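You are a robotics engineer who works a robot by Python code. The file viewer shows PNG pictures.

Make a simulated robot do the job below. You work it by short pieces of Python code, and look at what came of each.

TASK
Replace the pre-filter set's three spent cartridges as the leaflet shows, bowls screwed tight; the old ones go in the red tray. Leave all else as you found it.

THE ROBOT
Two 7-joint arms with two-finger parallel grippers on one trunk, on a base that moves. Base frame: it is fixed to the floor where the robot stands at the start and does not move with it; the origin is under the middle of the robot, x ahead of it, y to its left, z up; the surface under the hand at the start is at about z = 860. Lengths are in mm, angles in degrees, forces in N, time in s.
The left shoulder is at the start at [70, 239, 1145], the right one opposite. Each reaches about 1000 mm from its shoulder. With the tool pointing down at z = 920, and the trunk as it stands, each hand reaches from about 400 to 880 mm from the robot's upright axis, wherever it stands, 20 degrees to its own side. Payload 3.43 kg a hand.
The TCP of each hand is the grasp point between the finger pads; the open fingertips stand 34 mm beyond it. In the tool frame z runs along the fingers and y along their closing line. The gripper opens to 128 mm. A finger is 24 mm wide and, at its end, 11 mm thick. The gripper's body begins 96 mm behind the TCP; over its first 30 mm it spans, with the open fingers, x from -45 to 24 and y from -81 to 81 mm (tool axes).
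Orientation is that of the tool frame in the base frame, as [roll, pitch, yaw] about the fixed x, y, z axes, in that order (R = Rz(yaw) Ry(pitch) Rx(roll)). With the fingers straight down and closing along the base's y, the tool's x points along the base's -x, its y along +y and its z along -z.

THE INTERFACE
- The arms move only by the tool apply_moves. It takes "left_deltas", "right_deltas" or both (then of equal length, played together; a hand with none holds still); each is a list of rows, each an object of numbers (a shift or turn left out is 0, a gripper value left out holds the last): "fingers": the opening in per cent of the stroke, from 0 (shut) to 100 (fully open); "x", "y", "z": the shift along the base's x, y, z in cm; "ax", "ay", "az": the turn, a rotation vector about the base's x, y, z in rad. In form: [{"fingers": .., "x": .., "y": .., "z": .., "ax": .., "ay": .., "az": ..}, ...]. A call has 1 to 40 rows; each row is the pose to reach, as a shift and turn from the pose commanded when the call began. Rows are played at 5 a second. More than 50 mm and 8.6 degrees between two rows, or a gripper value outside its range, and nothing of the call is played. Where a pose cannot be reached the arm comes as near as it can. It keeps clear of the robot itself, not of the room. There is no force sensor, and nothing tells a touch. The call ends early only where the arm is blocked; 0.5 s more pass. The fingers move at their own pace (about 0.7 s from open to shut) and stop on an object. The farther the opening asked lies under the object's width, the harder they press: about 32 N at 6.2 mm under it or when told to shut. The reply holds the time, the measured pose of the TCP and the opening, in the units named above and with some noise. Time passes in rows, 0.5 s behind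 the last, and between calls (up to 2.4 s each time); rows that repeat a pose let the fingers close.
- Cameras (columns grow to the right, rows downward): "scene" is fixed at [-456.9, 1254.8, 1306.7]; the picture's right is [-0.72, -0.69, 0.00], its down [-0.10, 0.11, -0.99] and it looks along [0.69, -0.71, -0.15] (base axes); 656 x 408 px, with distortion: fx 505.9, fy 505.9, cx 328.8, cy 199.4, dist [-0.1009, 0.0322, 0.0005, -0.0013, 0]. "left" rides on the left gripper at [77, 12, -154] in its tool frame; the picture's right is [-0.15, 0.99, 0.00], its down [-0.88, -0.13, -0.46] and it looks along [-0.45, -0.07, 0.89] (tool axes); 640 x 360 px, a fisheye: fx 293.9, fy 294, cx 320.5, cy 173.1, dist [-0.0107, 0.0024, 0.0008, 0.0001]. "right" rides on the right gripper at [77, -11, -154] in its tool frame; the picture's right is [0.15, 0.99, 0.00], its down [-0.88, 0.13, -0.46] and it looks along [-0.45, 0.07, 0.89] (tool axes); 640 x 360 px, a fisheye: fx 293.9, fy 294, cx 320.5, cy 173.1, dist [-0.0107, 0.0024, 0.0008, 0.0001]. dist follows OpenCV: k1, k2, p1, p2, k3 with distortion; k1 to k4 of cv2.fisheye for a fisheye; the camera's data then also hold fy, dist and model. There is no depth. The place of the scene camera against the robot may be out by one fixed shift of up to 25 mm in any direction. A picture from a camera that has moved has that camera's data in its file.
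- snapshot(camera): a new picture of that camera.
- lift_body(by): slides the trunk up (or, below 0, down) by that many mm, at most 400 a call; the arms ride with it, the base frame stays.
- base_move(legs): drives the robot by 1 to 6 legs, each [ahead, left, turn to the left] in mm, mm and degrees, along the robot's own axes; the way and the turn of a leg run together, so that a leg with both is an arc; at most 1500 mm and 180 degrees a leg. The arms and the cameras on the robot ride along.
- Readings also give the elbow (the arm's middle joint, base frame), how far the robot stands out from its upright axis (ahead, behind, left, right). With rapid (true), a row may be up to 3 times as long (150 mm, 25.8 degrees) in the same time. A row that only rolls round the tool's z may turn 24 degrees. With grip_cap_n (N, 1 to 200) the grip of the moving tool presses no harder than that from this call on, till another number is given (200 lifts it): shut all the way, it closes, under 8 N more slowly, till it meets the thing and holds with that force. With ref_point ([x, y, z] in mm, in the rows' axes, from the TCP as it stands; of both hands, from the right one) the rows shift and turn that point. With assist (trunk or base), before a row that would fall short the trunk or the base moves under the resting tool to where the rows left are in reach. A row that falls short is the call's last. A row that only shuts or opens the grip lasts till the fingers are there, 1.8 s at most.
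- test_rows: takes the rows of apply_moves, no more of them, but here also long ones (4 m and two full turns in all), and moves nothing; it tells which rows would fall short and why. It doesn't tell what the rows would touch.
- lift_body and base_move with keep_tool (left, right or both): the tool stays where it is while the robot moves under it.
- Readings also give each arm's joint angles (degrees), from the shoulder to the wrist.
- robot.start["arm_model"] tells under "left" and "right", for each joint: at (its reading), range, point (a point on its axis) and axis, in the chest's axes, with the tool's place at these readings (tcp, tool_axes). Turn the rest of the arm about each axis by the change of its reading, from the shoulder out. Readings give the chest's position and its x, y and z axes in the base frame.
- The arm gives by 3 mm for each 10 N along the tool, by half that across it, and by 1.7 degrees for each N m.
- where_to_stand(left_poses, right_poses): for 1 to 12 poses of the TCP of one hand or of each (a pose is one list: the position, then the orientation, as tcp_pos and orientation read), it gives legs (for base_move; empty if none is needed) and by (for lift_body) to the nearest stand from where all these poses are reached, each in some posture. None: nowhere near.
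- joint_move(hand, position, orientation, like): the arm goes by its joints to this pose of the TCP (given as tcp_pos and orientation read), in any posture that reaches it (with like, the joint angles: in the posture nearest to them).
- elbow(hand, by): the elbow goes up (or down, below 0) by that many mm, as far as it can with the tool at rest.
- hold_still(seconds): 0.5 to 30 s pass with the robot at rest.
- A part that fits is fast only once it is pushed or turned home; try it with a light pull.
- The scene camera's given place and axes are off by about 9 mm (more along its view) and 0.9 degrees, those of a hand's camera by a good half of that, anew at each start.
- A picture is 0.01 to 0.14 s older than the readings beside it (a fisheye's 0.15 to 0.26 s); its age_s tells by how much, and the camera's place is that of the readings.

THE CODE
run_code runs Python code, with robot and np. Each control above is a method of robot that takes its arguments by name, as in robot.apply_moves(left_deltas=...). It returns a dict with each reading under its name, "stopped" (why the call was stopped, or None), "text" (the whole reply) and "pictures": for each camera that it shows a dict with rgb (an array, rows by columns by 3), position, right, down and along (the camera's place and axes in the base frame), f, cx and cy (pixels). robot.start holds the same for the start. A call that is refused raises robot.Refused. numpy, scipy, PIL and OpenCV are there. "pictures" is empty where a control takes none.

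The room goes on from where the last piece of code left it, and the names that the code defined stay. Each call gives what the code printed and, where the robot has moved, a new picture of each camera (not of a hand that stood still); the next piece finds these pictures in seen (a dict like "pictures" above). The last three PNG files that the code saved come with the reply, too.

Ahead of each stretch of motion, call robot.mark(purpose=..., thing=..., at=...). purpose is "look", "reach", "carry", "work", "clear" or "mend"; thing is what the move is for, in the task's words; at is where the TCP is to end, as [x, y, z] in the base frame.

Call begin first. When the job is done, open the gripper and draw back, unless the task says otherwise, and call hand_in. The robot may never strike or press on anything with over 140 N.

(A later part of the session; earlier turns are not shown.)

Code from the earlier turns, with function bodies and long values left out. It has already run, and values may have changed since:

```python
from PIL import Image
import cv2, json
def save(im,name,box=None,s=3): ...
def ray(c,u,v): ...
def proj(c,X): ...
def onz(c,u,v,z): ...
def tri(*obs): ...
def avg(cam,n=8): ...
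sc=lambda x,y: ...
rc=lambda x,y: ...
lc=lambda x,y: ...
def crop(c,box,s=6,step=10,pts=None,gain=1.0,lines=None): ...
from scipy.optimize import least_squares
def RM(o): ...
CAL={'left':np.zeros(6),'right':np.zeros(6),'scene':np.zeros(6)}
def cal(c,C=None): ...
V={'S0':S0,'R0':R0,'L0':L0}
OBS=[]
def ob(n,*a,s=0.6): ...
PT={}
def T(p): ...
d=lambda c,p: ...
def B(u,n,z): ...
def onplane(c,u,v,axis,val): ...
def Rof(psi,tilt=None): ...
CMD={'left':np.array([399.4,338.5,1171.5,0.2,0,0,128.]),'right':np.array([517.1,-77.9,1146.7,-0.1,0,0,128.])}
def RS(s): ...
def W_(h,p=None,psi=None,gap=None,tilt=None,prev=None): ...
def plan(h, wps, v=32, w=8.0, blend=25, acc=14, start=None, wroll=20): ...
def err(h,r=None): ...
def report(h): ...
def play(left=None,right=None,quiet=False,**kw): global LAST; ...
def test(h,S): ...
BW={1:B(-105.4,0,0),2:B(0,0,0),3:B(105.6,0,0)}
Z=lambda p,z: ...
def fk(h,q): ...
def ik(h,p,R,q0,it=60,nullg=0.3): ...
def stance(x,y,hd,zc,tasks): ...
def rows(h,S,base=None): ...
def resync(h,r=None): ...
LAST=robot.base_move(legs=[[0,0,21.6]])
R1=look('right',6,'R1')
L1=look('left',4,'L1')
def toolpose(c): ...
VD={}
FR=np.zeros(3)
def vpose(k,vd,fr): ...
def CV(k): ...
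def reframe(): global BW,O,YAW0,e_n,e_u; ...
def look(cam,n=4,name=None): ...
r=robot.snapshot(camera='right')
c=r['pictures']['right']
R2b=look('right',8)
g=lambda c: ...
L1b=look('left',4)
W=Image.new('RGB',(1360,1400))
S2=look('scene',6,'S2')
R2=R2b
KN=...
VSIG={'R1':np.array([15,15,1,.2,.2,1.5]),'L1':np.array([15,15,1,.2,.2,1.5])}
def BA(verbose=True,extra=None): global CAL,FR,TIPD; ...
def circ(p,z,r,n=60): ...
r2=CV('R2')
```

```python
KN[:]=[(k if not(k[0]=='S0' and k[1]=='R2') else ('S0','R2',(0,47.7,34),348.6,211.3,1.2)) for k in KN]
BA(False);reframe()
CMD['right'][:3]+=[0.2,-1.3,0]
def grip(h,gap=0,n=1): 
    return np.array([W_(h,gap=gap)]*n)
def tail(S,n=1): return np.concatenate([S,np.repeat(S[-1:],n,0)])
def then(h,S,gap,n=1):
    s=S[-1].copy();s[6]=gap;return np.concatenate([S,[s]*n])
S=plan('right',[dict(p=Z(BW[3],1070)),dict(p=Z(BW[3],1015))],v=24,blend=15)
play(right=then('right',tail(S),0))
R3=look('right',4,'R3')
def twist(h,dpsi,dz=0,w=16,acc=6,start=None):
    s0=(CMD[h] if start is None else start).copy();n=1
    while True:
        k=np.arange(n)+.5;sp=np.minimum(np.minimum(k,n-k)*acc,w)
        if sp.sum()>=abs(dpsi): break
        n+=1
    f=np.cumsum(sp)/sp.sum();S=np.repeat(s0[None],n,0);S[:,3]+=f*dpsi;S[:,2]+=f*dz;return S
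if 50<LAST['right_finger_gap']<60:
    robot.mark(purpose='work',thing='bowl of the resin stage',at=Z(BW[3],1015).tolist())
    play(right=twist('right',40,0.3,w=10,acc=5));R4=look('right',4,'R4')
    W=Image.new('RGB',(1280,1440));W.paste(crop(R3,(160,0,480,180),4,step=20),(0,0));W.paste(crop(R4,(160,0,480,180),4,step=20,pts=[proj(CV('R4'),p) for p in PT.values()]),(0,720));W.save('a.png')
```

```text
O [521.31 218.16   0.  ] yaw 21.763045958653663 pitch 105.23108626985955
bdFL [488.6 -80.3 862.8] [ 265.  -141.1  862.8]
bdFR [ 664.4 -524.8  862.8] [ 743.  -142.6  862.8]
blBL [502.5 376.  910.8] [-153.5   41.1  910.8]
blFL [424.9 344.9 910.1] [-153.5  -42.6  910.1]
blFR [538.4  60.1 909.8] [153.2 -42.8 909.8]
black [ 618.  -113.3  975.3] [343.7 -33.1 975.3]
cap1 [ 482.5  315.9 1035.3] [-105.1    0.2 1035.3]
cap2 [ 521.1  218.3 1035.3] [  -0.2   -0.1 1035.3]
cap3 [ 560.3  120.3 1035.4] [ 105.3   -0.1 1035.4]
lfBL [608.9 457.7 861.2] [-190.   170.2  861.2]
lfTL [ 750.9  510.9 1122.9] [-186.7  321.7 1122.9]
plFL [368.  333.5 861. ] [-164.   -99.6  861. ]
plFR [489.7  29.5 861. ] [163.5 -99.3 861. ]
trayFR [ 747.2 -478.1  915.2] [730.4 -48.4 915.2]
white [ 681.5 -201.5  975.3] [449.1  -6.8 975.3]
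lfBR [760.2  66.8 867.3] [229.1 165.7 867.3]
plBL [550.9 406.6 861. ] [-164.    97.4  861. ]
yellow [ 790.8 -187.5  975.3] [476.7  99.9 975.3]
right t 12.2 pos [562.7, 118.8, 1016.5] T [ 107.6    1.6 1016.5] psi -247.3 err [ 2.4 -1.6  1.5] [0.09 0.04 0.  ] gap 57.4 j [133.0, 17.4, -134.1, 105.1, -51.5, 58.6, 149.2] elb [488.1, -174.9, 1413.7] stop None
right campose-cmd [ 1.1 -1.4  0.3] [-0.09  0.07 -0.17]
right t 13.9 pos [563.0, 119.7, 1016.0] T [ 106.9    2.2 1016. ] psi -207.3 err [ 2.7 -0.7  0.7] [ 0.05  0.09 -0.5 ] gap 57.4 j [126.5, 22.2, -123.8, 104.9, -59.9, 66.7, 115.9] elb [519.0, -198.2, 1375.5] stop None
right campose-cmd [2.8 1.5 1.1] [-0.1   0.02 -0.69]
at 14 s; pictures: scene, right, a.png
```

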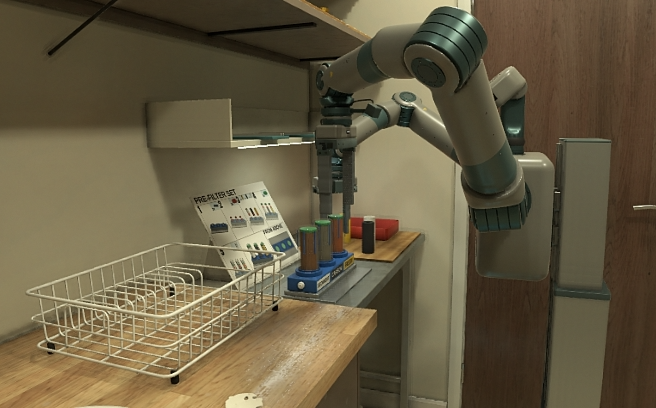

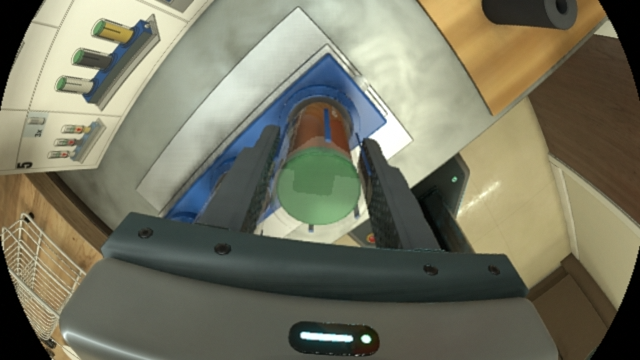

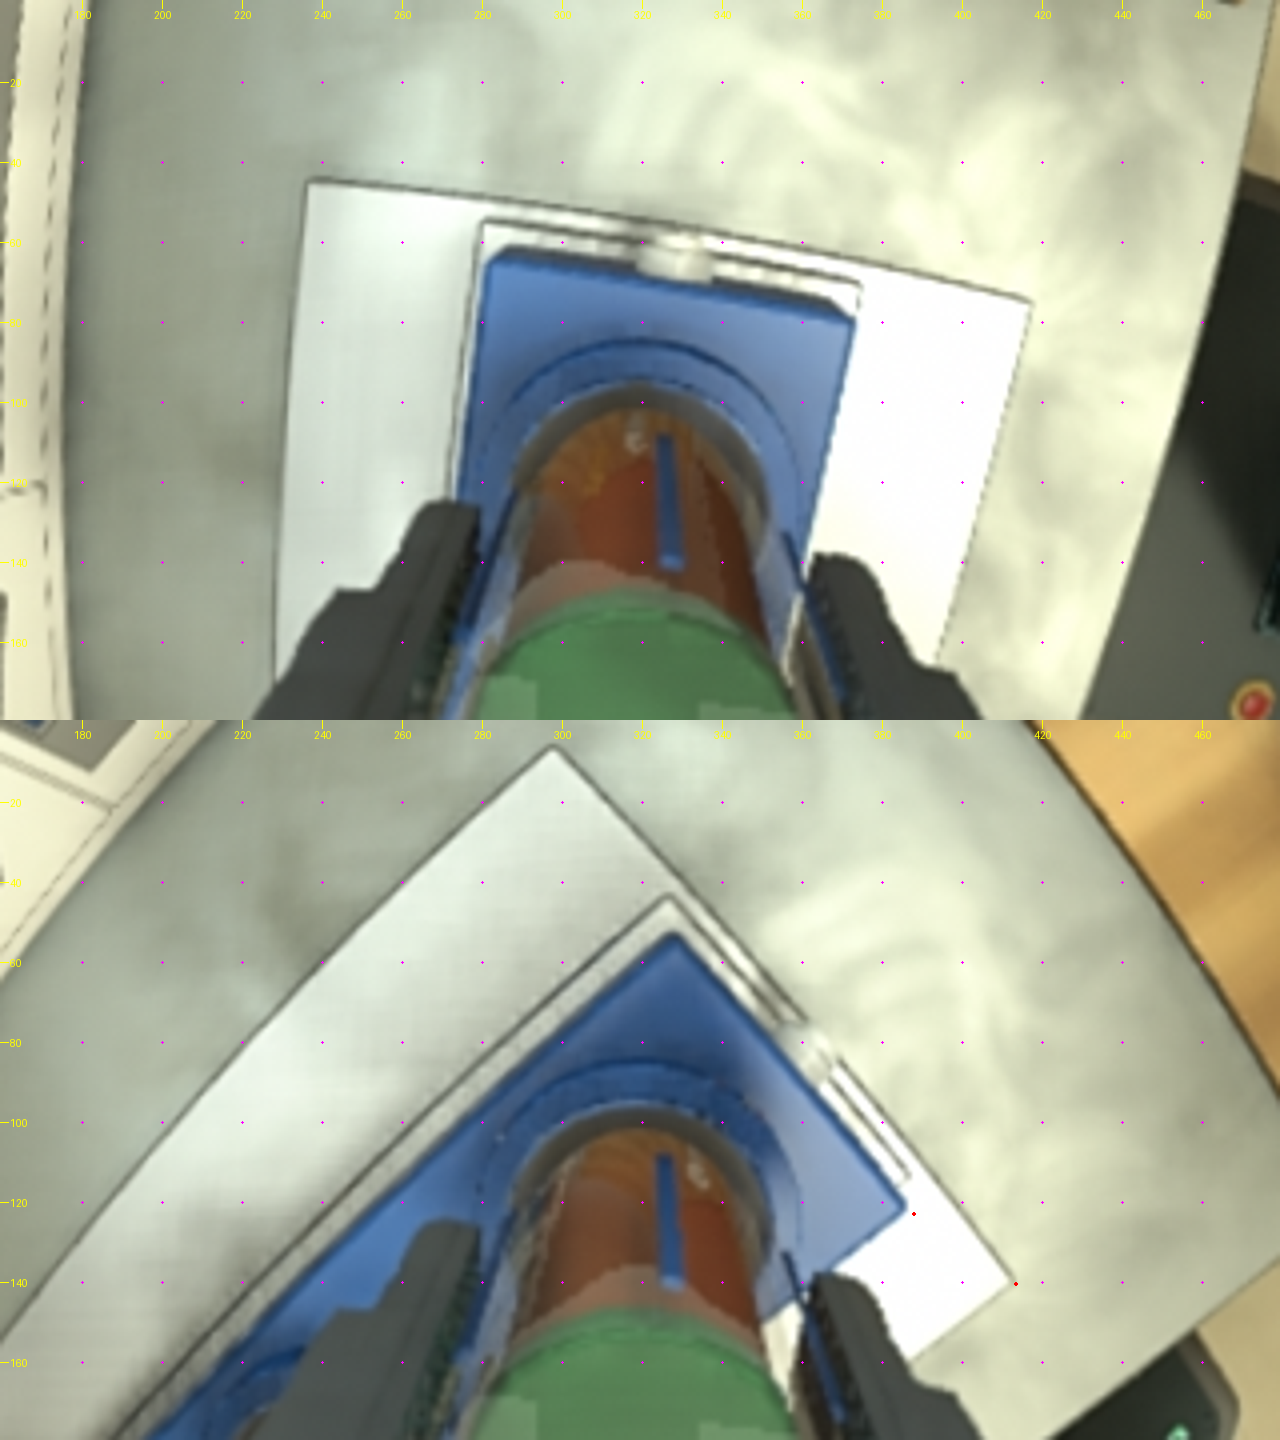

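```python
from scipy.ndimage import map_coordinates,gaussian_filter
def feat(c,kind):
    a=np.asarray(c['rgb'],float);R,G,Bc=a[...,0],a[...,1],a[...,2];s=a.sum(2)+30
    return {'green':(G-np.maximum(R,Bc))/s*300,'gray':a.mean(2),'red':(R-np.maximum(G,Bc))/s*300,'blue':(Bc-R)/s*300,'yellow':((R+G)/2-Bc)/s*300}[kind]
def fitcirc(c,p,z,r,kind='green',sign=-1,span=4,angs=None,fixr=False,it=3,minmag=0.3):
    # edge of a level circle; sign: gradient of the feature going outward
    F=gaussian_filter(feat(c,kind),0.6);p=np.array(p[:2],float);A=np.radians(np.arange(0,360,5) if angs is None else np.array(angs))
    for k in range(it):
        rs=np.arange(r-span,r+span+.01,.1);E=[];M=[]
        for a in A:
            X=np.stack([p[0]+rs*np.cos(a),p[1]+rs*np.sin(a),np.full(len(rs),z)],1);uv=proj(c,X)
            f=map_coordinates(F,[uv[:,1],uv[:,0]],order=1,mode='nearest');g=gaussian_filter(np.gradient(f),4);g=np.abs(g) if sign==0 else g*sign
            i=np.argmax(g)
            if 2<i<len(rs)-3: E.append(X[i]);M.append(g[i])
        E=np.array(E);M=np.array(M);E=E[M>minmag*np.median(M)]
        s=least_squares(lambda x:np.hypot(*(E[:,:2]-x[:2]).T)-(r if fixr else x[2]),[*p,r],loss='cauchy',f_scale=.3);p=s.x[:2];r=r if fixr else s.x[2];span=max(2,span*.6)
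    return np.array([*p,z]),r,np.median(np.abs(s.fun)),E
def intool(c,p): return c['R'].T@(np.asarray(p)-c['tcp'])
for k in('R2','R3','R4'):
    c=CV(k);p,r,e,E=fitcirc(c,BW[3],1035.3,23);print(k,p,round(r,2),round(e,2),'tool',intool(c,p),'tcp',c['tcp'])
crop(R4,(260,90,380,240),7,pts=proj(c,E)).save('a.png')
```

```text
R2 [ 559.86  120.95 1035.3 ] 23.64 0.28 tool [11.66  1.15 54.63] tcp [ 556.48  132.14 1089.94]
R3 [ 561.59  122.21 1035.3 ] 23.82 0.22 tool [ -3.22  -0.8  -19.38] tcp [ 562.07  118.93 1015.92]
R4 [ 560.51  122.35 1035.3 ] 23.49 0.18 tool [ -2.97  -0.14 -19.11] tcp [ 563.05  120.83 1016.19]
at 14 s; pictures: a.png
```

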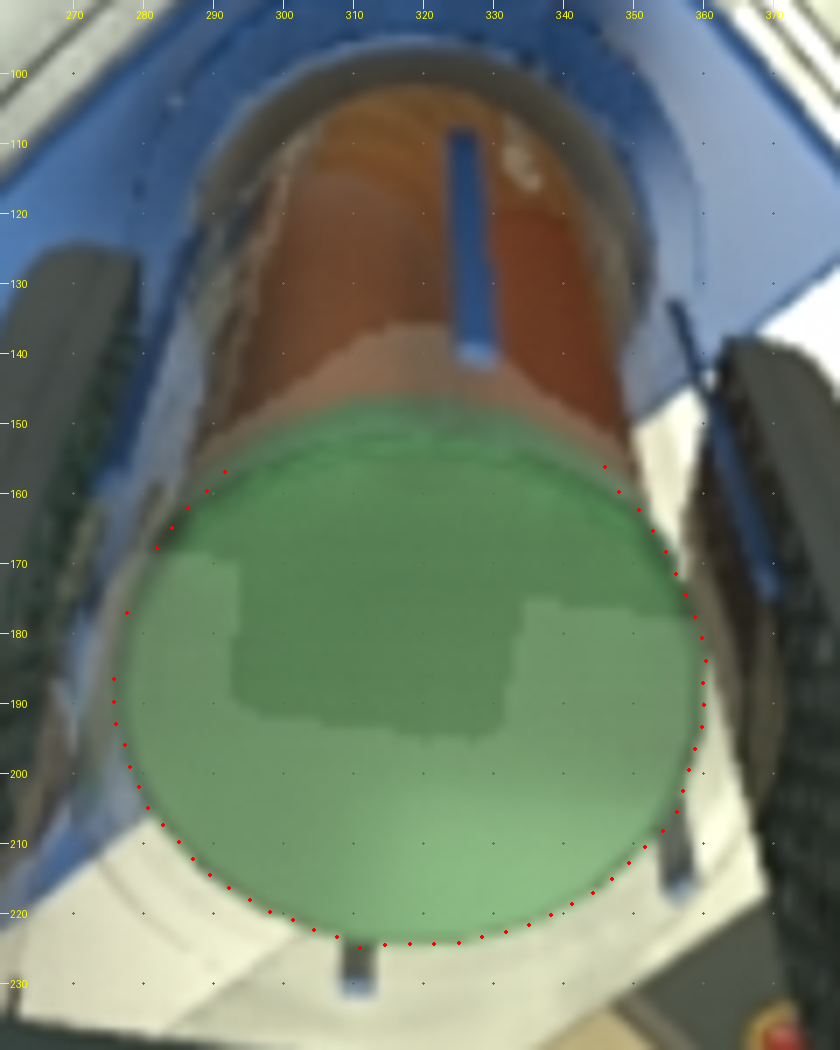

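```python
def backz(c,uv,z):
    uv=np.asarray(uv,float);xd=(uv[:,0]-c['cx'])/c['f'];yd=(uv[:,1]-c['cy'])/c['fy'];td=np.hypot(xd,yd);t=td.copy();k=c['dist']
    for _ in range(6): t=td/(1+k[0]*t**2+k[1]*t**4+k[2]*t**6+k[3]*t**8)
    s=np.sin(t)/np.maximum(td,1e-9);d=np.outer(xd*s,c['right'])+np.outer(yd*s,c['down'])+np.outer(np.cos(t),c['along'])
    return c['position']+d*((z-c['position'][2])/d[:,2])[:,None]
CIR=[]
def camaz(c,p): d=c['position']-np.asarray(p); return np.degrees(np.arctan2(d[1],d[0]))
for k in('R2','R3','R4'):
    c=CV(k);az=camaz(c,BW[3]);p,r,e,E=fitcirc(c,BW[3],1035.3,23.4,angs=az+np.arange(70,291,8));CIR.append(('cap3',k,proj(c,E)))
ob('plBR',('R2',253.7,31.3),('R3',236.5,44),('R4',297.5,5.5),s=.5);ob('plFR',('R3',417.5,74.5),('R4',413,139.7),s=.5)
ob('p2BR',('R2',290,39),('R3',280,54),('R4',326.5,43),s=.6);ob('p2FR',('R2',367.3,52.7),('R3',375,70.3),('R4',387.3,113.5),s=.6)
ob('blFR',('R3',373.3,79.7),('R4',386.3,121.3),s=.7)
OBS[:]=[o for o in OBS if not(o[0]=='cap3' and o[1]=='R2')]
RAD={'cap3':23.2}
def BA(verbose=True,extra=None):
    global CAL,FR,TIPD
    names=sorted({o[0] for o in OBS}|{o[0] for o in CIR});used={o[1] for o in OBS}|{k[0] for k in KN}|{k[1] for k in KN}|{o[1] for o in CIR};vs=[k for k in V if k in used and V[k]['cam']!='scene'];rn=sorted({o[0] for o in CIR})
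    for n in names:
        if n not in PT: PT[n]=tri(*[(CV(v),u,w) for m,v,u,w,s in OBS if m==n])[0]
    x0=np.concatenate([CAL['left'],CAL['right'],CAL['scene'],[0,0],FR]+[VD.get(k,np.zeros(6)) for k in vs]+[PT[n] for n in names]+[[RAD[n] for n in rn]]);i1=23+6*len(vs);i2=i1+3*len(names)
    def f(x,det=False):
        C={'left':x[:6],'right':x[6:12],'scene':x[12:18]};pt=dict(zip(names,x[i1:i2].reshape(-1,3)));vd=dict(zip(vs,x[23:i1].reshape(-1,6)));rd=dict(zip(rn,x[i2:]))
        vp={k:vpose(k,vd,x[20:23]) for k in used};cv={k:cal(v,C) for k,v in vp.items()};r=[];D=[]
        for n,v,u,w,s in OBS:
            e=proj(cv[v],pt[n])-[u,w]; r+=list(e/s); D.append((n,v,e))
        for n,v,uv in CIR:
            X=backz(cv[v],uv,pt[n][2]);e=(np.hypot(*(X-pt[n])[:,:2].T)-rd[n])*294/np.linalg.norm(cv[v]['position']-pt[n]);r+=list(e/.7);D.append((n+'c',v,np.array([np.abs(e).mean()*2])))
        for v,tv,p,u,w,s in KN:
            p=np.array(p,float); p=p+[0,np.sign(p[1])*x[19],x[18]]
            e=proj(cv[v],vp[tv]['tcp']+vp[tv]['R']@p)-[u,w]; r+=list(e/s); D.append((tv,v,e))
        r+=list(x[:6]/[3,3,4,.5,.5,.5])+list(x[6:12]/[3,3,4,.5,.5,.5])+list(x[12:18]/[18,18,18,.8,.8,.8])+[x[18]/2,x[19]/1]+list(x[20:23]/[5,5,.6])
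        for k in vs: r+=list(vd[k]/VSIG.get(k,[.8,.8,.8,.15,.15,.15]))
        r+=[(pt['cap1'][2]-pt['cap3'][2])/.5,(pt['cap1'][2]-pt['cap2'][2])/.5,(pt['black'][2]-pt['white'][2])/.5,(pt['black'][2]-pt['yellow'][2])/.5,(pt['plFR'][2]-pt['plFL'][2])/.5,(pt['plBL'][2]-pt['plFL'][2])/.5,(pt['plBR'][2]-pt['plFR'][2])/.5,(pt['bdFR'][2]-pt['bdFL'][2])/.5]
        if extra: r+=list(extra(pt))
        return D if det else np.array(r)
    s=least_squares(f,x0,loss='soft_l1',f_scale=2,max_nfev=15);x=s.x
    CAL={'left':x[:6],'right':x[6:12],'scene':x[12:18]};FR=x[20:23];TIPD=x[18:20];PT.update(zip(names,x[i1:i2].reshape(-1,3)));VD.update(zip(vs,x[23:i1].reshape(-1,6)));RAD.update(zip(rn,x[i2:]))
    if verbose:
        print({k:v.round(2) for k,v in CAL.items()},'tip',x[18:20].round(2),'frame',FR,s.cost,RAD)
        print({k:VD[k] for k in vs})
        print([(d[0],d[1],d[2].round(1)) for d in f(x,True) if np.abs(d[2]).max()>1.2])
BA();reframe()
for k in('R2','R3','R4'): print(k,intool(CV(k),PT['cap3']))
```

```text
{'left': array([ 0.12,  3.76, -7.99, -0.02,  0.12, -0.59]), 'right': array([ 1.63,  0.33, -4.12, -0.1 , -0.04,  0.11]), 'scene': array([-17.48,  -0.64,   1.91,   0.18,   0.75,   0.69])} tip [2.87 0.71] frame [ 0.47 -1.57  0.17] 39.426677661112066 {'cap3': np.float64(23.182118115659232)}
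{'R0': array([-0.02,  0.1 ,  0.06,  0.03,  0.03,  0.04]), 'L0': array([-0.01, -0.1 , -0.16, -0.01,  0.01,  0.01]), 'R1': array([  3.34, -11.37,   0.48,   0.01,   0.03,  -1.41]), 'L1': array([ 9.05, -3.83, -0.1 , -0.05,  0.02, -1.15]), 'R2': array([ 0.62,  0.53, -0.06,  0.02, -0.  ,  0.06]), 'L1b': array([ 0.07,  0.05,  0.08,  0.03, -0.  ,  0.02]), 'R3': array([-0.58, -0.12, -0.11,  0.14, -0.02,  0.11]), 'R4': array([-0.08, -0.41, -0.05, -0.07, -0.05, -0.2 ])}
[]
O [521.36 219.27   0.  ] yaw 21.84293773441572 pitch 104.92308095785076
bdFL [489.5 -79.2 862.9] [ 265.2 -140.7  862.9]
bdFR [ 666.2 -524.4  862.9] [ 744.1 -142.2  862.9]
blBL [502.7 376.9 911. ] [-153.2   41.3  911. ]
blFL [425.2 345.7 910.1] [-153.1  -42.3  910.1]
blFR [539.5  61.1 909.1] [153.6 -42.  909.1]
black [ 618.8 -112.1  975.5] [343.8 -32.9 975.5]
cap1 [ 482.5  316.7 1035.6] [-104.9    0.2 1035.6]
cap2 [ 521.3  219.2 1035.5] [   0.    -0.1 1035.5]
cap3 [ 560.3  121.9 1035.8] [ 104.9   -0.1 1035.8]
lfBL [609.2 458.8 861.4] [-189.6  170.6  861.4]
lfTL [ 750.4  512.3 1123.5] [-186.8  321.6 1123.5]
plFL [368.5 334.2 861. ] [-163.5  -99.2  861. ]
plFR [490.5  30.3 861.1] [163.9 -99.  861.1]
trayFR [ 749.4 -478.1  915.1] [732.2 -47.8 915.1]
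white [ 682.6 -200.4  975.5] [449.5  -6.5 975.5]
lfBR [761.1  68.3 867.7] [229.4 166.4 867.7]
plBL [551.3 407.5 861. ] [-163.6   97.8  861. ]
yellow [ 792.3 -186.5  975.6] [477.5 100.5 975.6]
p2BR [626.4  90.  868.4] [159.1  49.4 868.4]
p2FR [535.5  53.6 875. ] [159.  -48.5 875. ]
plBR [674.2 103.7 861. ] [164.1  98.8 861. ]
R2 [11.13  1.15 54.11]
R3 [ -3.3   -0.13 -19.94]
R4 [ -2.97  -0.   -19.62]
at 14 s; pictures: none, as the robot has not moved
```

```python
def twist(h,dpsi,dz=0,axis=None,off=(0,0),w=18,acc=6,start=None):
    # axis: xy of the thread; off: where that axis lies in the tool frame
    s0=(CMD[h] if start is None else start).copy();n=1
    while True:
        k=np.arange(n)+.5;sp=np.minimum(np.minimum(k,n-k)*acc,w)
        if sp.sum()>=abs(dpsi): break
        n+=1
    f=np.cumsum(sp)/sp.sum();S=np.repeat(s0[None],n,0);S[:,3]+=f*dpsi;S[:,2]+=f*dz
    o=np.array([off[0],off[1],0.]);a0=(s0[:3]+RS(s0)@o)[:2];a1=a0 if axis is None else np.array(axis[:2])
    for i,s in enumerate(S): s[:2]=a0+(a1-a0)*min(1,(i+1)/min(3,n))-(RS(s)@o)[:2]
    return S
def capz(k,b,r=23.2):
    # height of the (fixed) cap in the tool frame, from its apparent size and place
    c=CV(k);az=camaz(c,BW[b]);p,rr,e,E=fitcirc(c,BW[b],1035.6,r,angs=az+np.arange(70,291,5));uv=proj(c,E)
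    s=least_squares(lambda x:np.hypot(*(backz(c,uv,x[2])[:,:2]-x[:2]).T)-r,p,loss='cauchy',f_scale=.3)
    print(k,'cap at given z',intool(c,p),round(rr,2),'by size',intool(c,s.x),'tcp',c['tcp'])
S=twist('right',140,3.0,axis=BW[3],off=(-3,0),w=8.4*2)
try:
    play(right=S)
except robot.Refused as e: print(e)
R5=look('right',4,'R5');capz('R4',3);capz('R5',3)
W=Image.new('RGB',(1400,1190));W.paste(crop(R4,(270,70,370,240),7),(0,0));W.paste(crop(R5,(270,70,370,240),7),(700,0));W.save('a.png')
```

```text
right t 16.7 pos [559.5, 123.9, 1016.9] T [ 102.7   -0.1 1016.9] psi -67.3 err [ 0.3 -0.7 -1.4] [-0.05 -0.13  0.2 ] gap 57.4 j [112.9, 27.2, -103.9, 104.8, -71.3, 82.0, -17.3] elb [557.9, -214.5, 1290.2] stop None
right campose-cmd [-2.   1.5 -1.9] [0.12 0.03 0.21]
R4 cap at given z [ -2.94  -0.   -19.46] 23.24 by size [ -2.77  -0.03 -19.75] tcp [ 562.96  120.42 1016.14]
R5 cap at given z [ -2.87   0.17 -18.93] 22.88 by size [ -3.99   0.32 -17.02] tcp [ 558.36  125.03 1016.67]
at 17 s; pictures: scene, right, a.png
```

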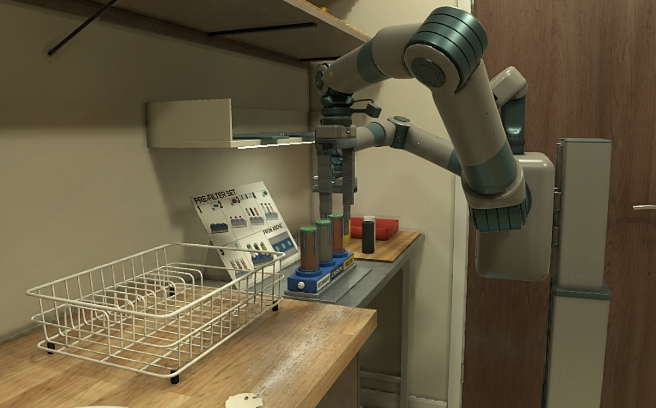

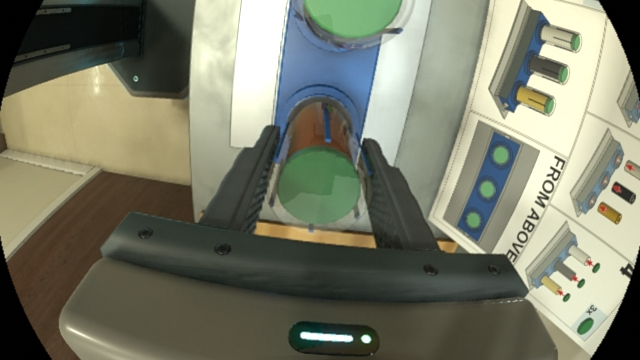

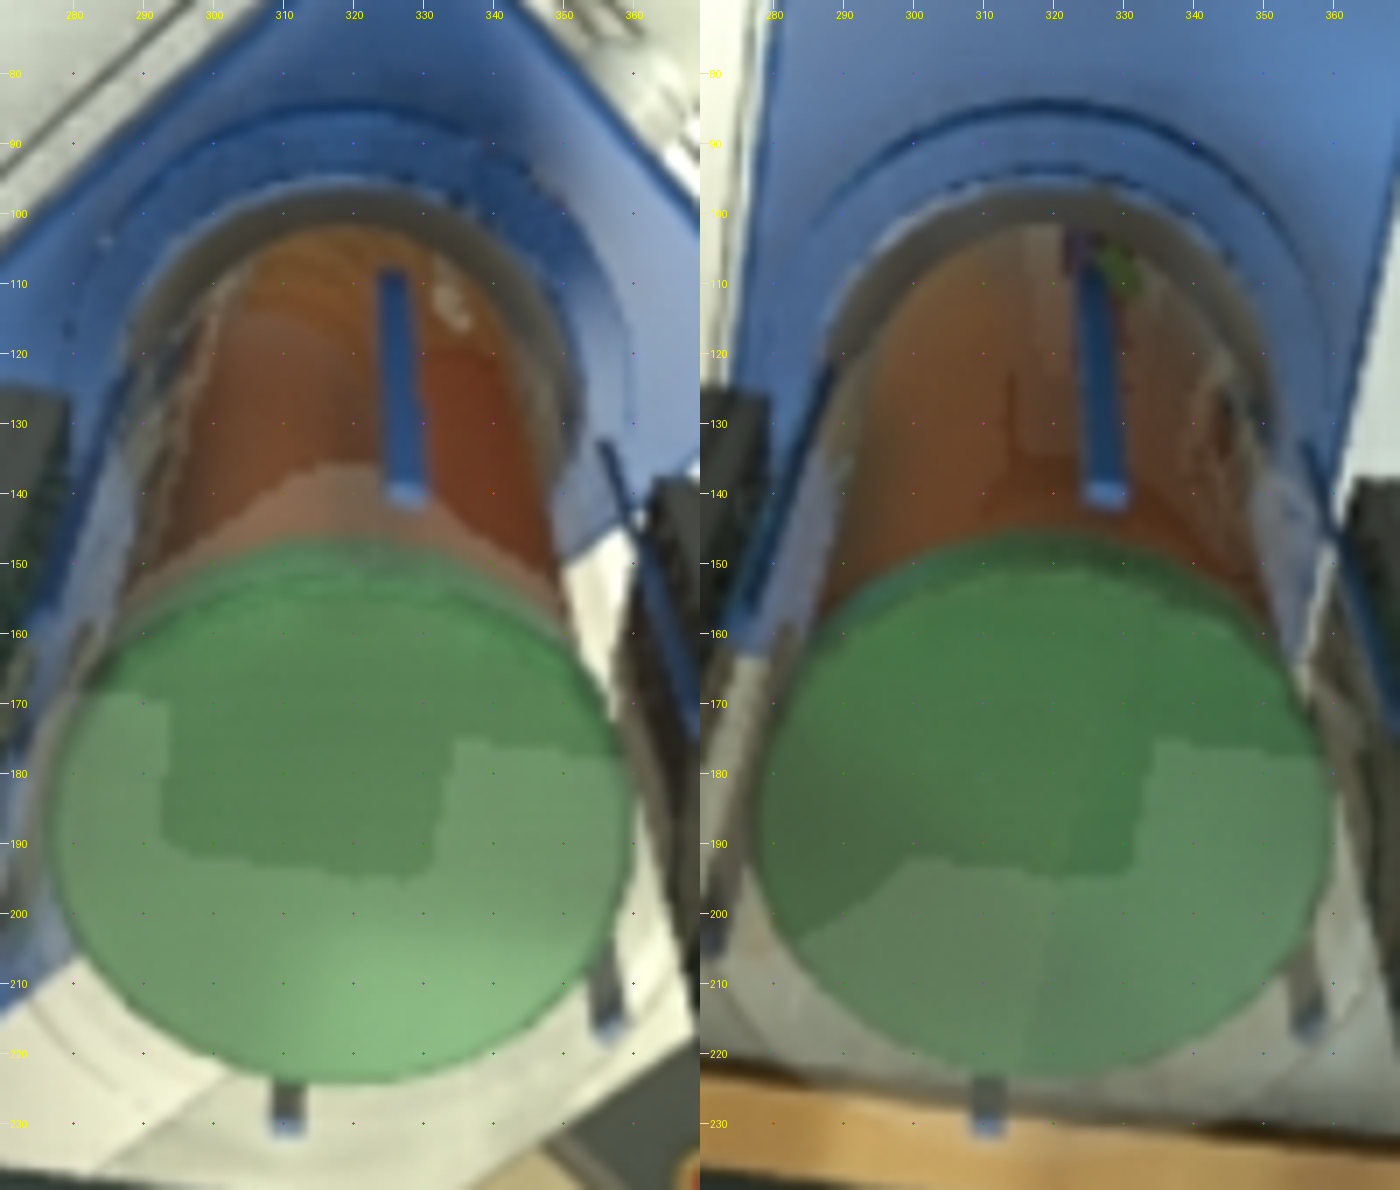

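```python
play(right=twist('right',150,2.5,axis=BW[3],off=(-3,0),w=18))
R6=look('right',4,'R6');capz('R6',3)
W=Image.new('RGB',(1400,1190));W.paste(crop(R5,(270,70,370,240),7),(0,0));W.paste(crop(R6,(270,70,370,240),7),(700,0));W.save('a.png')
print(LAST['text'])
```

```text
right t 19.6 pos [559.6, 118.8, 1018.7] T [ 107.5   -1.9 1018.7] psi 82.7 err [-0.4 -0.1 -2.1] [-0.   0.  -0.2] gap 57.4 j [103.2, 29.1, -90.4, 105.3, -77.5, 92.6, -164.2] elb [575.9, -220.5, 1232.8] stop None
right campose-cmd [-0.4 -0.7 -3.1] [-0.07  0.15 -0.1 ]
R6 cap at given z [ -3.1    0.04 -17.4 ] 23.0 by size [ -3.81   0.13 -16.18] tcp [ 559.6   118.49 1018.2 ]
t: 19.6
left_tcp_pos: [244.2, 460.1, 1170.5]
left_orientation: [-179.9, -0.1, -158.1]
left_finger_gap: 127.9
left_joint angles: [-8.3, 129.8, 31.6, 123.3, 133.2, -83.1, 45.0]
left_elbow: [-78.2, 569.5, 1426.5]
right_tcp_pos: [559.6, 118.8, 1018.7]
right_orientation: [180.0, 0.0, -97.5]
right_finger_gap: 57.4
right_joint angles: [103.2, 29.1, -90.4, 105.3, -77.5, 92.6, -164.2]
right_elbow: [575.9, -220.5, 1232.8]
right joints allow a turn about the tool's z of: [360.0, -10.0]
trunk travel left (down, up): [-625.0, 315.0]
robot x, y, heading: [-1.2, -0.6, 22.0]
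stands out: [633.0, 299.0, 646.0, 482.0]
chest position: [3.2, 2.5, 1145.2]
chest axes: [[0.928, 0.3725, -0.0036], [-0.3725, 0.928, -0.001], [0.003, 0.0023, 1.0]]
at 20 s; pictures: scene, right, a.png
```

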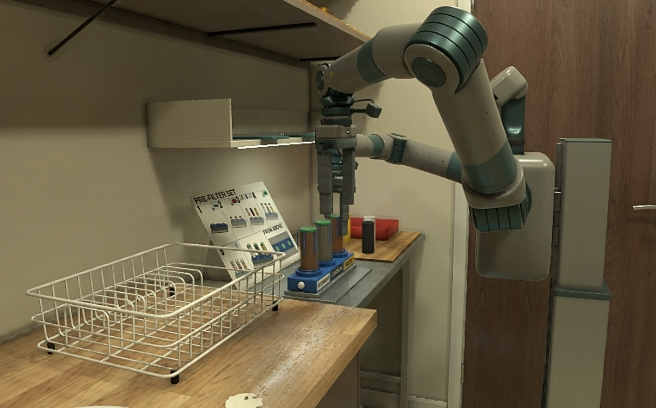

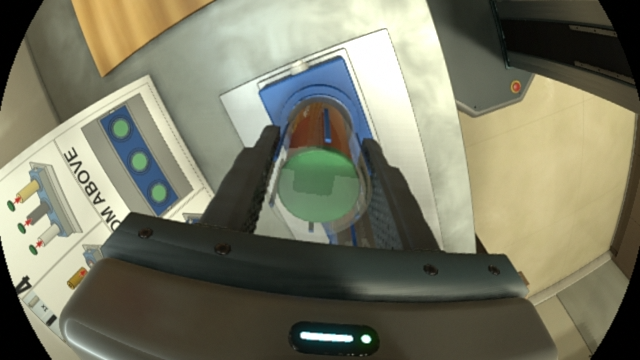

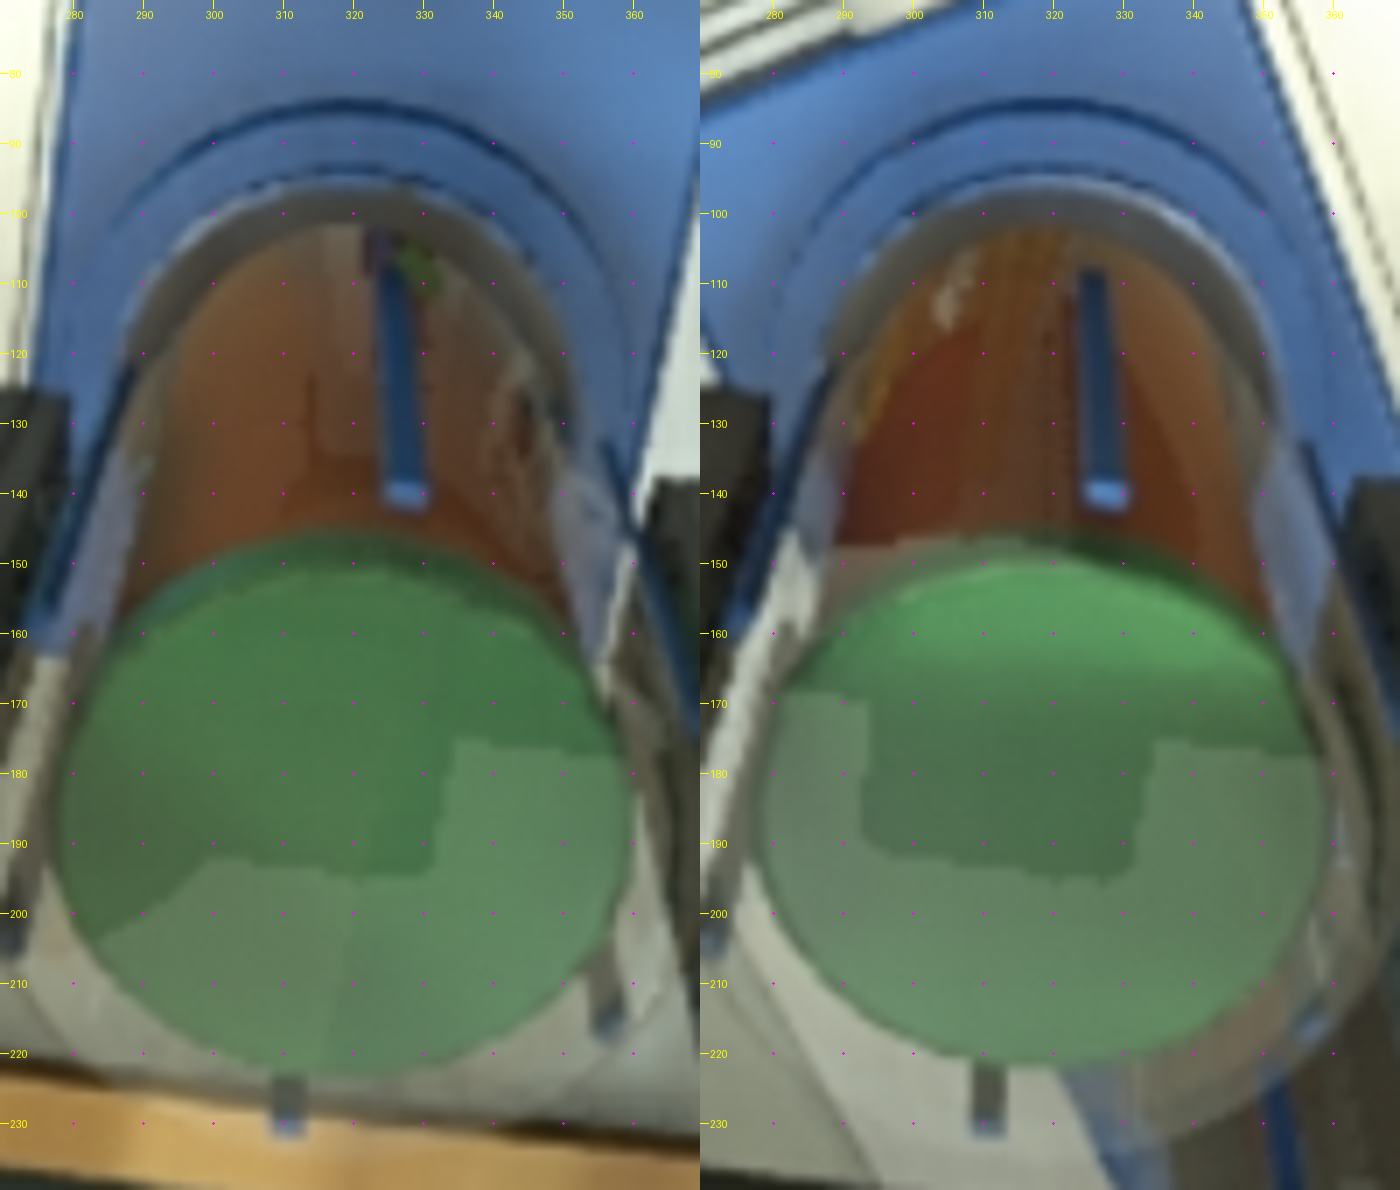

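```python
def regrip(h,b,dpsi,z,gap=76):
    s=W_(h,Z(BW[b],z),gap=gap)
    play(**{h:np.array([W_(h,gap=gap)])},quiet=True)
    S=twist(h,dpsi,0,w=23.5,acc=12,start=s);S[0,:3]=(S[0,:3]+CMD[h][:3])/2
    return S
h='right'
s=W_(h,gap=76);s2=W_(h,Z(BW[3],1018),gap=76)
S=np.concatenate([[s],twist(h,-300,0,w=23.5,acc=7.5,start=s2)]);S=then(h,S,0)
test(h,S)
play(right=S);R7=look('right',3,'R7');capz('R7',3)
play(right=twist('right',130,4.0,w=18));R8=look('right',3,'R8');capz('R8',3)
W=Image.new('RGB',(1400,1190));W.paste(crop(R7,(270,70,370,240),7),(0,0));W.paste(crop(R8,(270,70,370,240),7),(700,0));W.save('a.png')
```

```text
every row is in reach
right t 24.5 pos [561.5, 121.2, 1018.9] T [ 106.     0.8 1018.9] psi -217.3 err [ 1.1 -0.7  0.9] [ 0.14  0.02 -0.3 ] gap 57.3 j [127.1, 21.8, -124.4, 104.7, -59.0, 66.3, 125.2] elb [518.0, -193.9, 1375.4] stop None
right campose-cmd [ 0.5 -0.5  0.2] [ 0.01  0.04 -0.39]
R7 cap at given z [ -0.58   0.04 -17.07] 23.21 by size [ -0.54   0.03 -17.14] tcp [ 561.21  121.3  1018.53]
right t 27.2 pos [560.2, 122.3, 1018.9] T [ 104.5   -0.  1018.9] psi -87.3 err [-0.2  0.4 -3.1] [-0.1   0.09  0.2 ] gap 57.3 j [114.0, 27.3, -105.1, 104.7, -70.4, 81.4, 2.1] elb [554.6, -213.2, 1296.2] stop None
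right campose-cmd [-0.3  0.9 -1.8] [-0.07  0.05  0.11]
R8 cap at given z [ -0.72   0.08 -16.06] 23.01 by size [ -1.36   0.17 -14.91] tcp [ 560.16  122.52 1019.54]
at 27 s; pictures: scene, right, a.png
```

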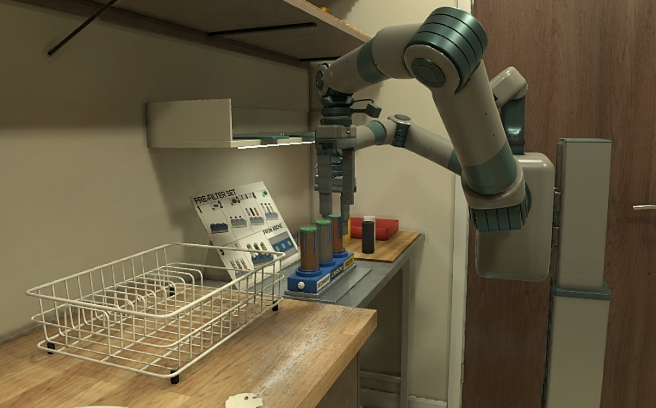

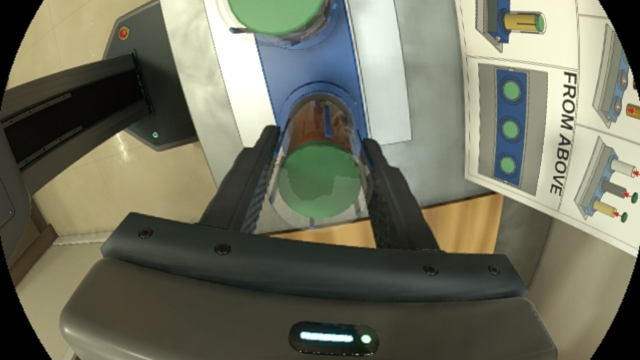

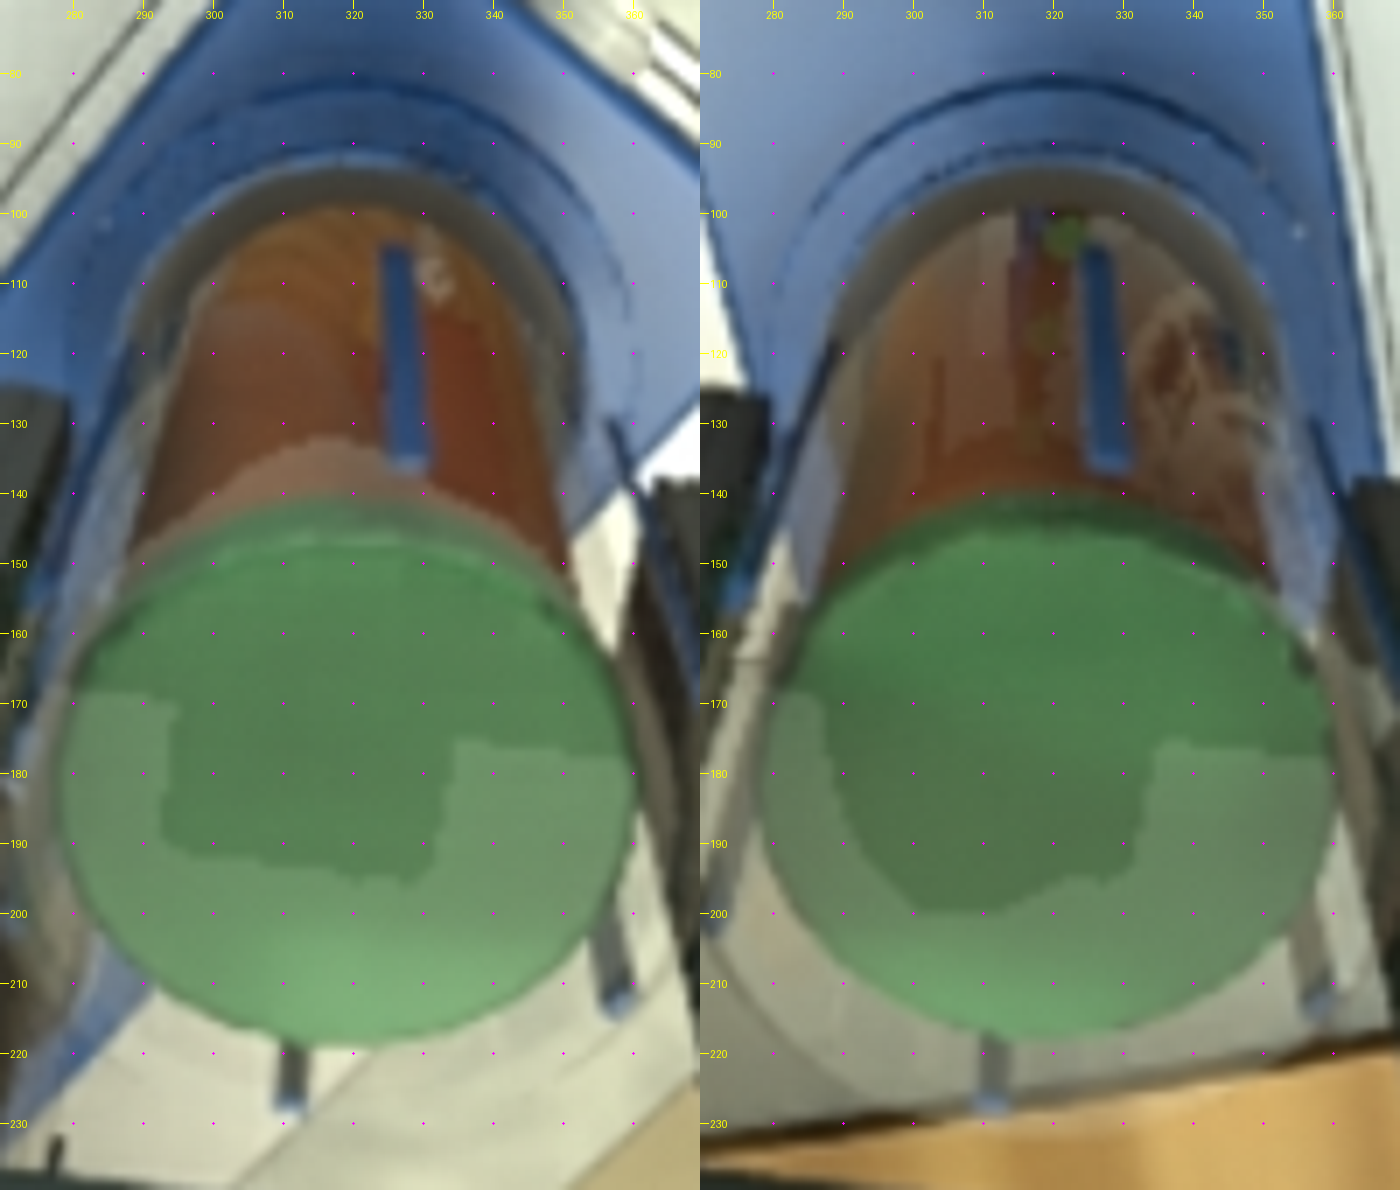

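```python
play(right=twist('right',100,1.0,w=18));R9=look('right',3,'R9');capz('R9',3)
W=Image.new('RGB',(1400,1190));W.paste(crop(R8,(270,70,370,240),7),(0,0));W.paste(crop(R9,(270,70,370,240),7),(700,0));W.save('a.png')
```

```text
right t 29.5 pos [560.3, 121.2, 1020.1] T [ 105.5   -0.3 1020.1] psi 12.7 err [-0.1 -0.7 -2.9] [ 0.02 -0.1  -0.1 ] gap 57.3 j [107.0, 28.5, -95.3, 104.9, -75.2, 88.9, -95.3] elb [568.6, -219.6, 1258.3] stop None
right campose-cmd [-2.  -0.4 -3.1] [-0.05  0.02 -0.02]
R9 cap at given z [ -0.39   0.09 -15.58] 23.27 by size [ -0.15   0.06 -16.02] tcp [ 559.37  121.35 1020.02]
at 29 s; pictures: scene, right, a.png
```

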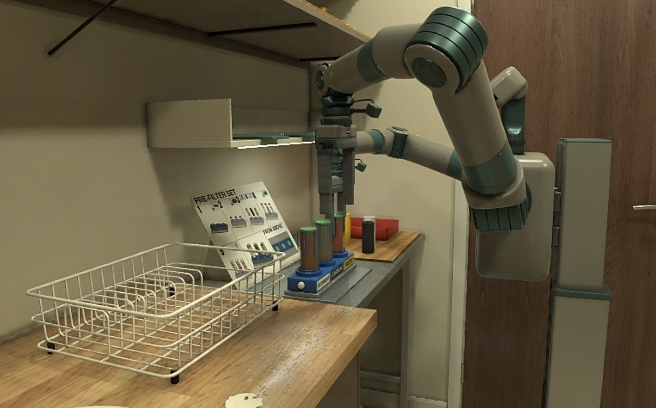

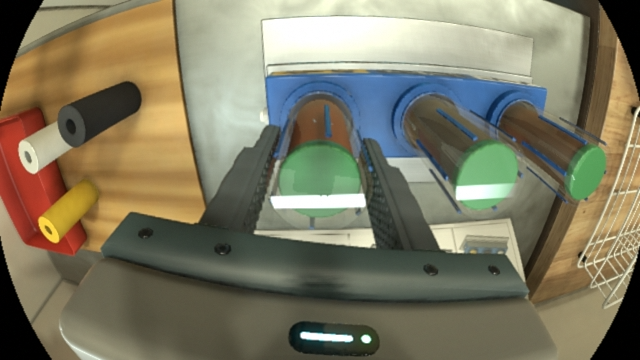

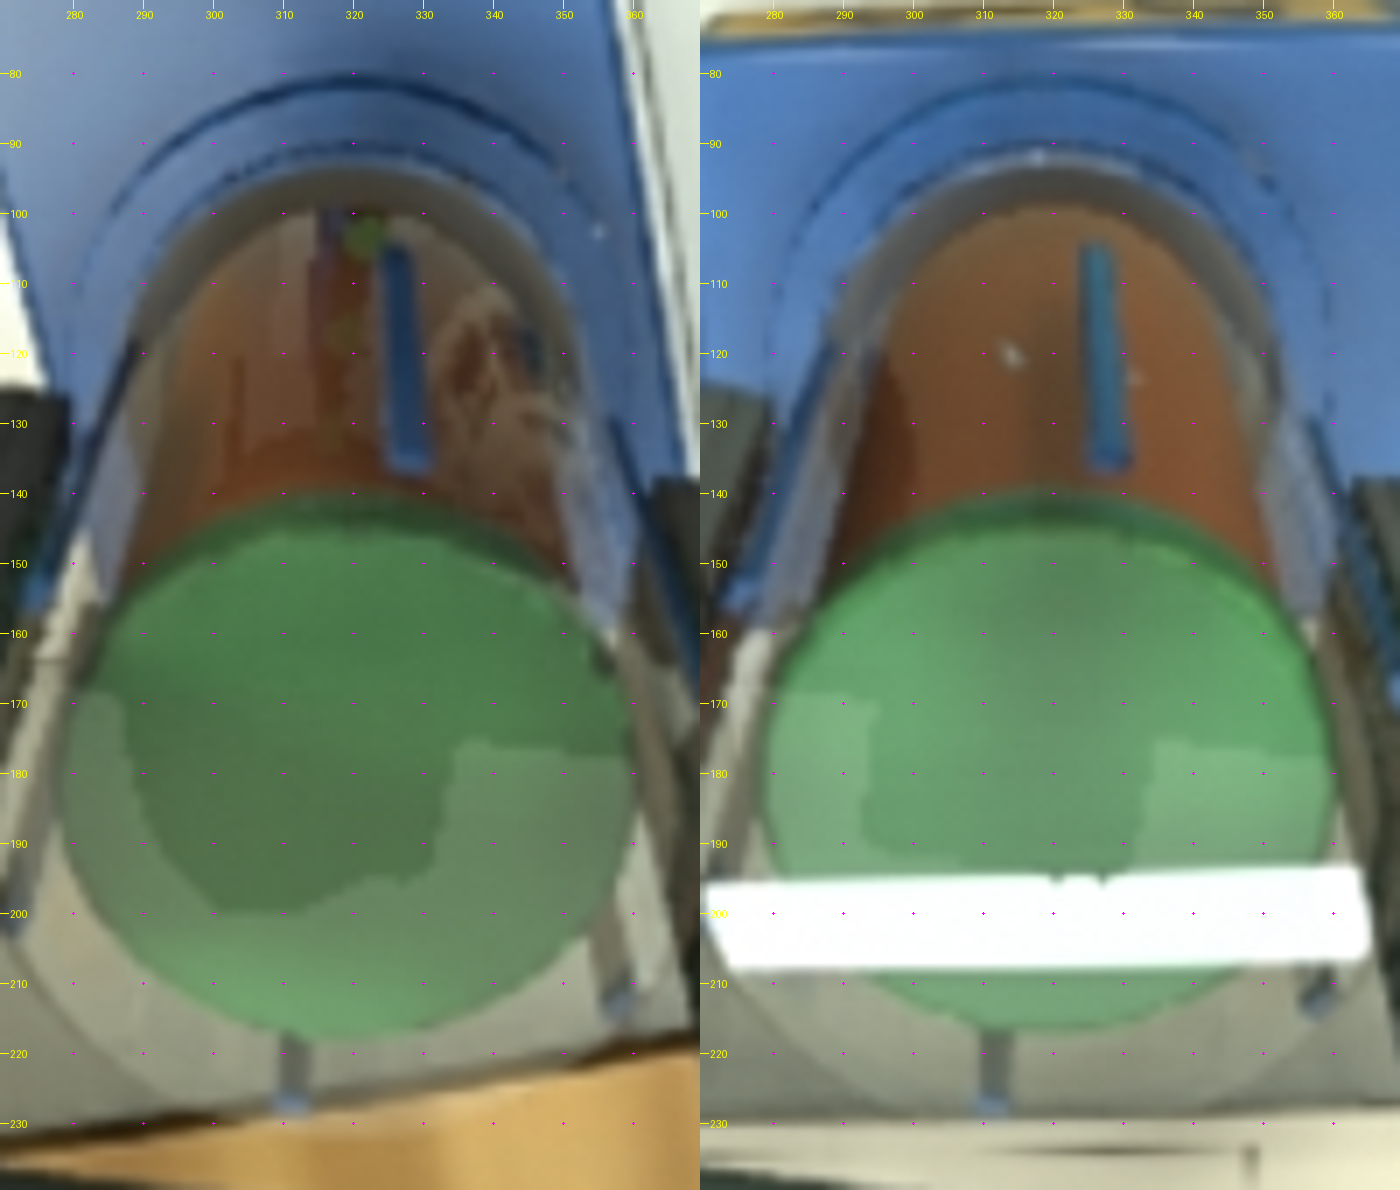

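```python
play(right=twist('right',72,0.8,w=18));R10=look('right',3,'R10');capz('R10',3)
W=Image.new('RGB',(1400,1190));W.paste(crop(R9,(270,70,370,240),7),(0,0));W.paste(crop(R10,(270,70,370,240),7),(700,0));W.save('a.png')
```

```text
right t 31.3 pos [560.1, 120.9, 1020.9] T [ 105.7   -0.6 1020.9] psi 84.7 err [-0.3 -1.  -2.9] [ 0.1  -0.01  0.2 ] gap 57.3 j [102.8, 28.8, -89.1, 104.8, -77.6, 93.7, -166.5] elb [573.0, -217.0, 1229.9] stop None
right campose-cmd [-0.6  0.  -3.1] [0.05 0.02 0.16]
R10 cap at given z [ -0.73   0.06 -14.81] 23.06 by size [ -1.18   0.12 -13.99] tcp [ 559.95  121.4  1020.78]
at 31 s; pictures: scene, right, a.png
```

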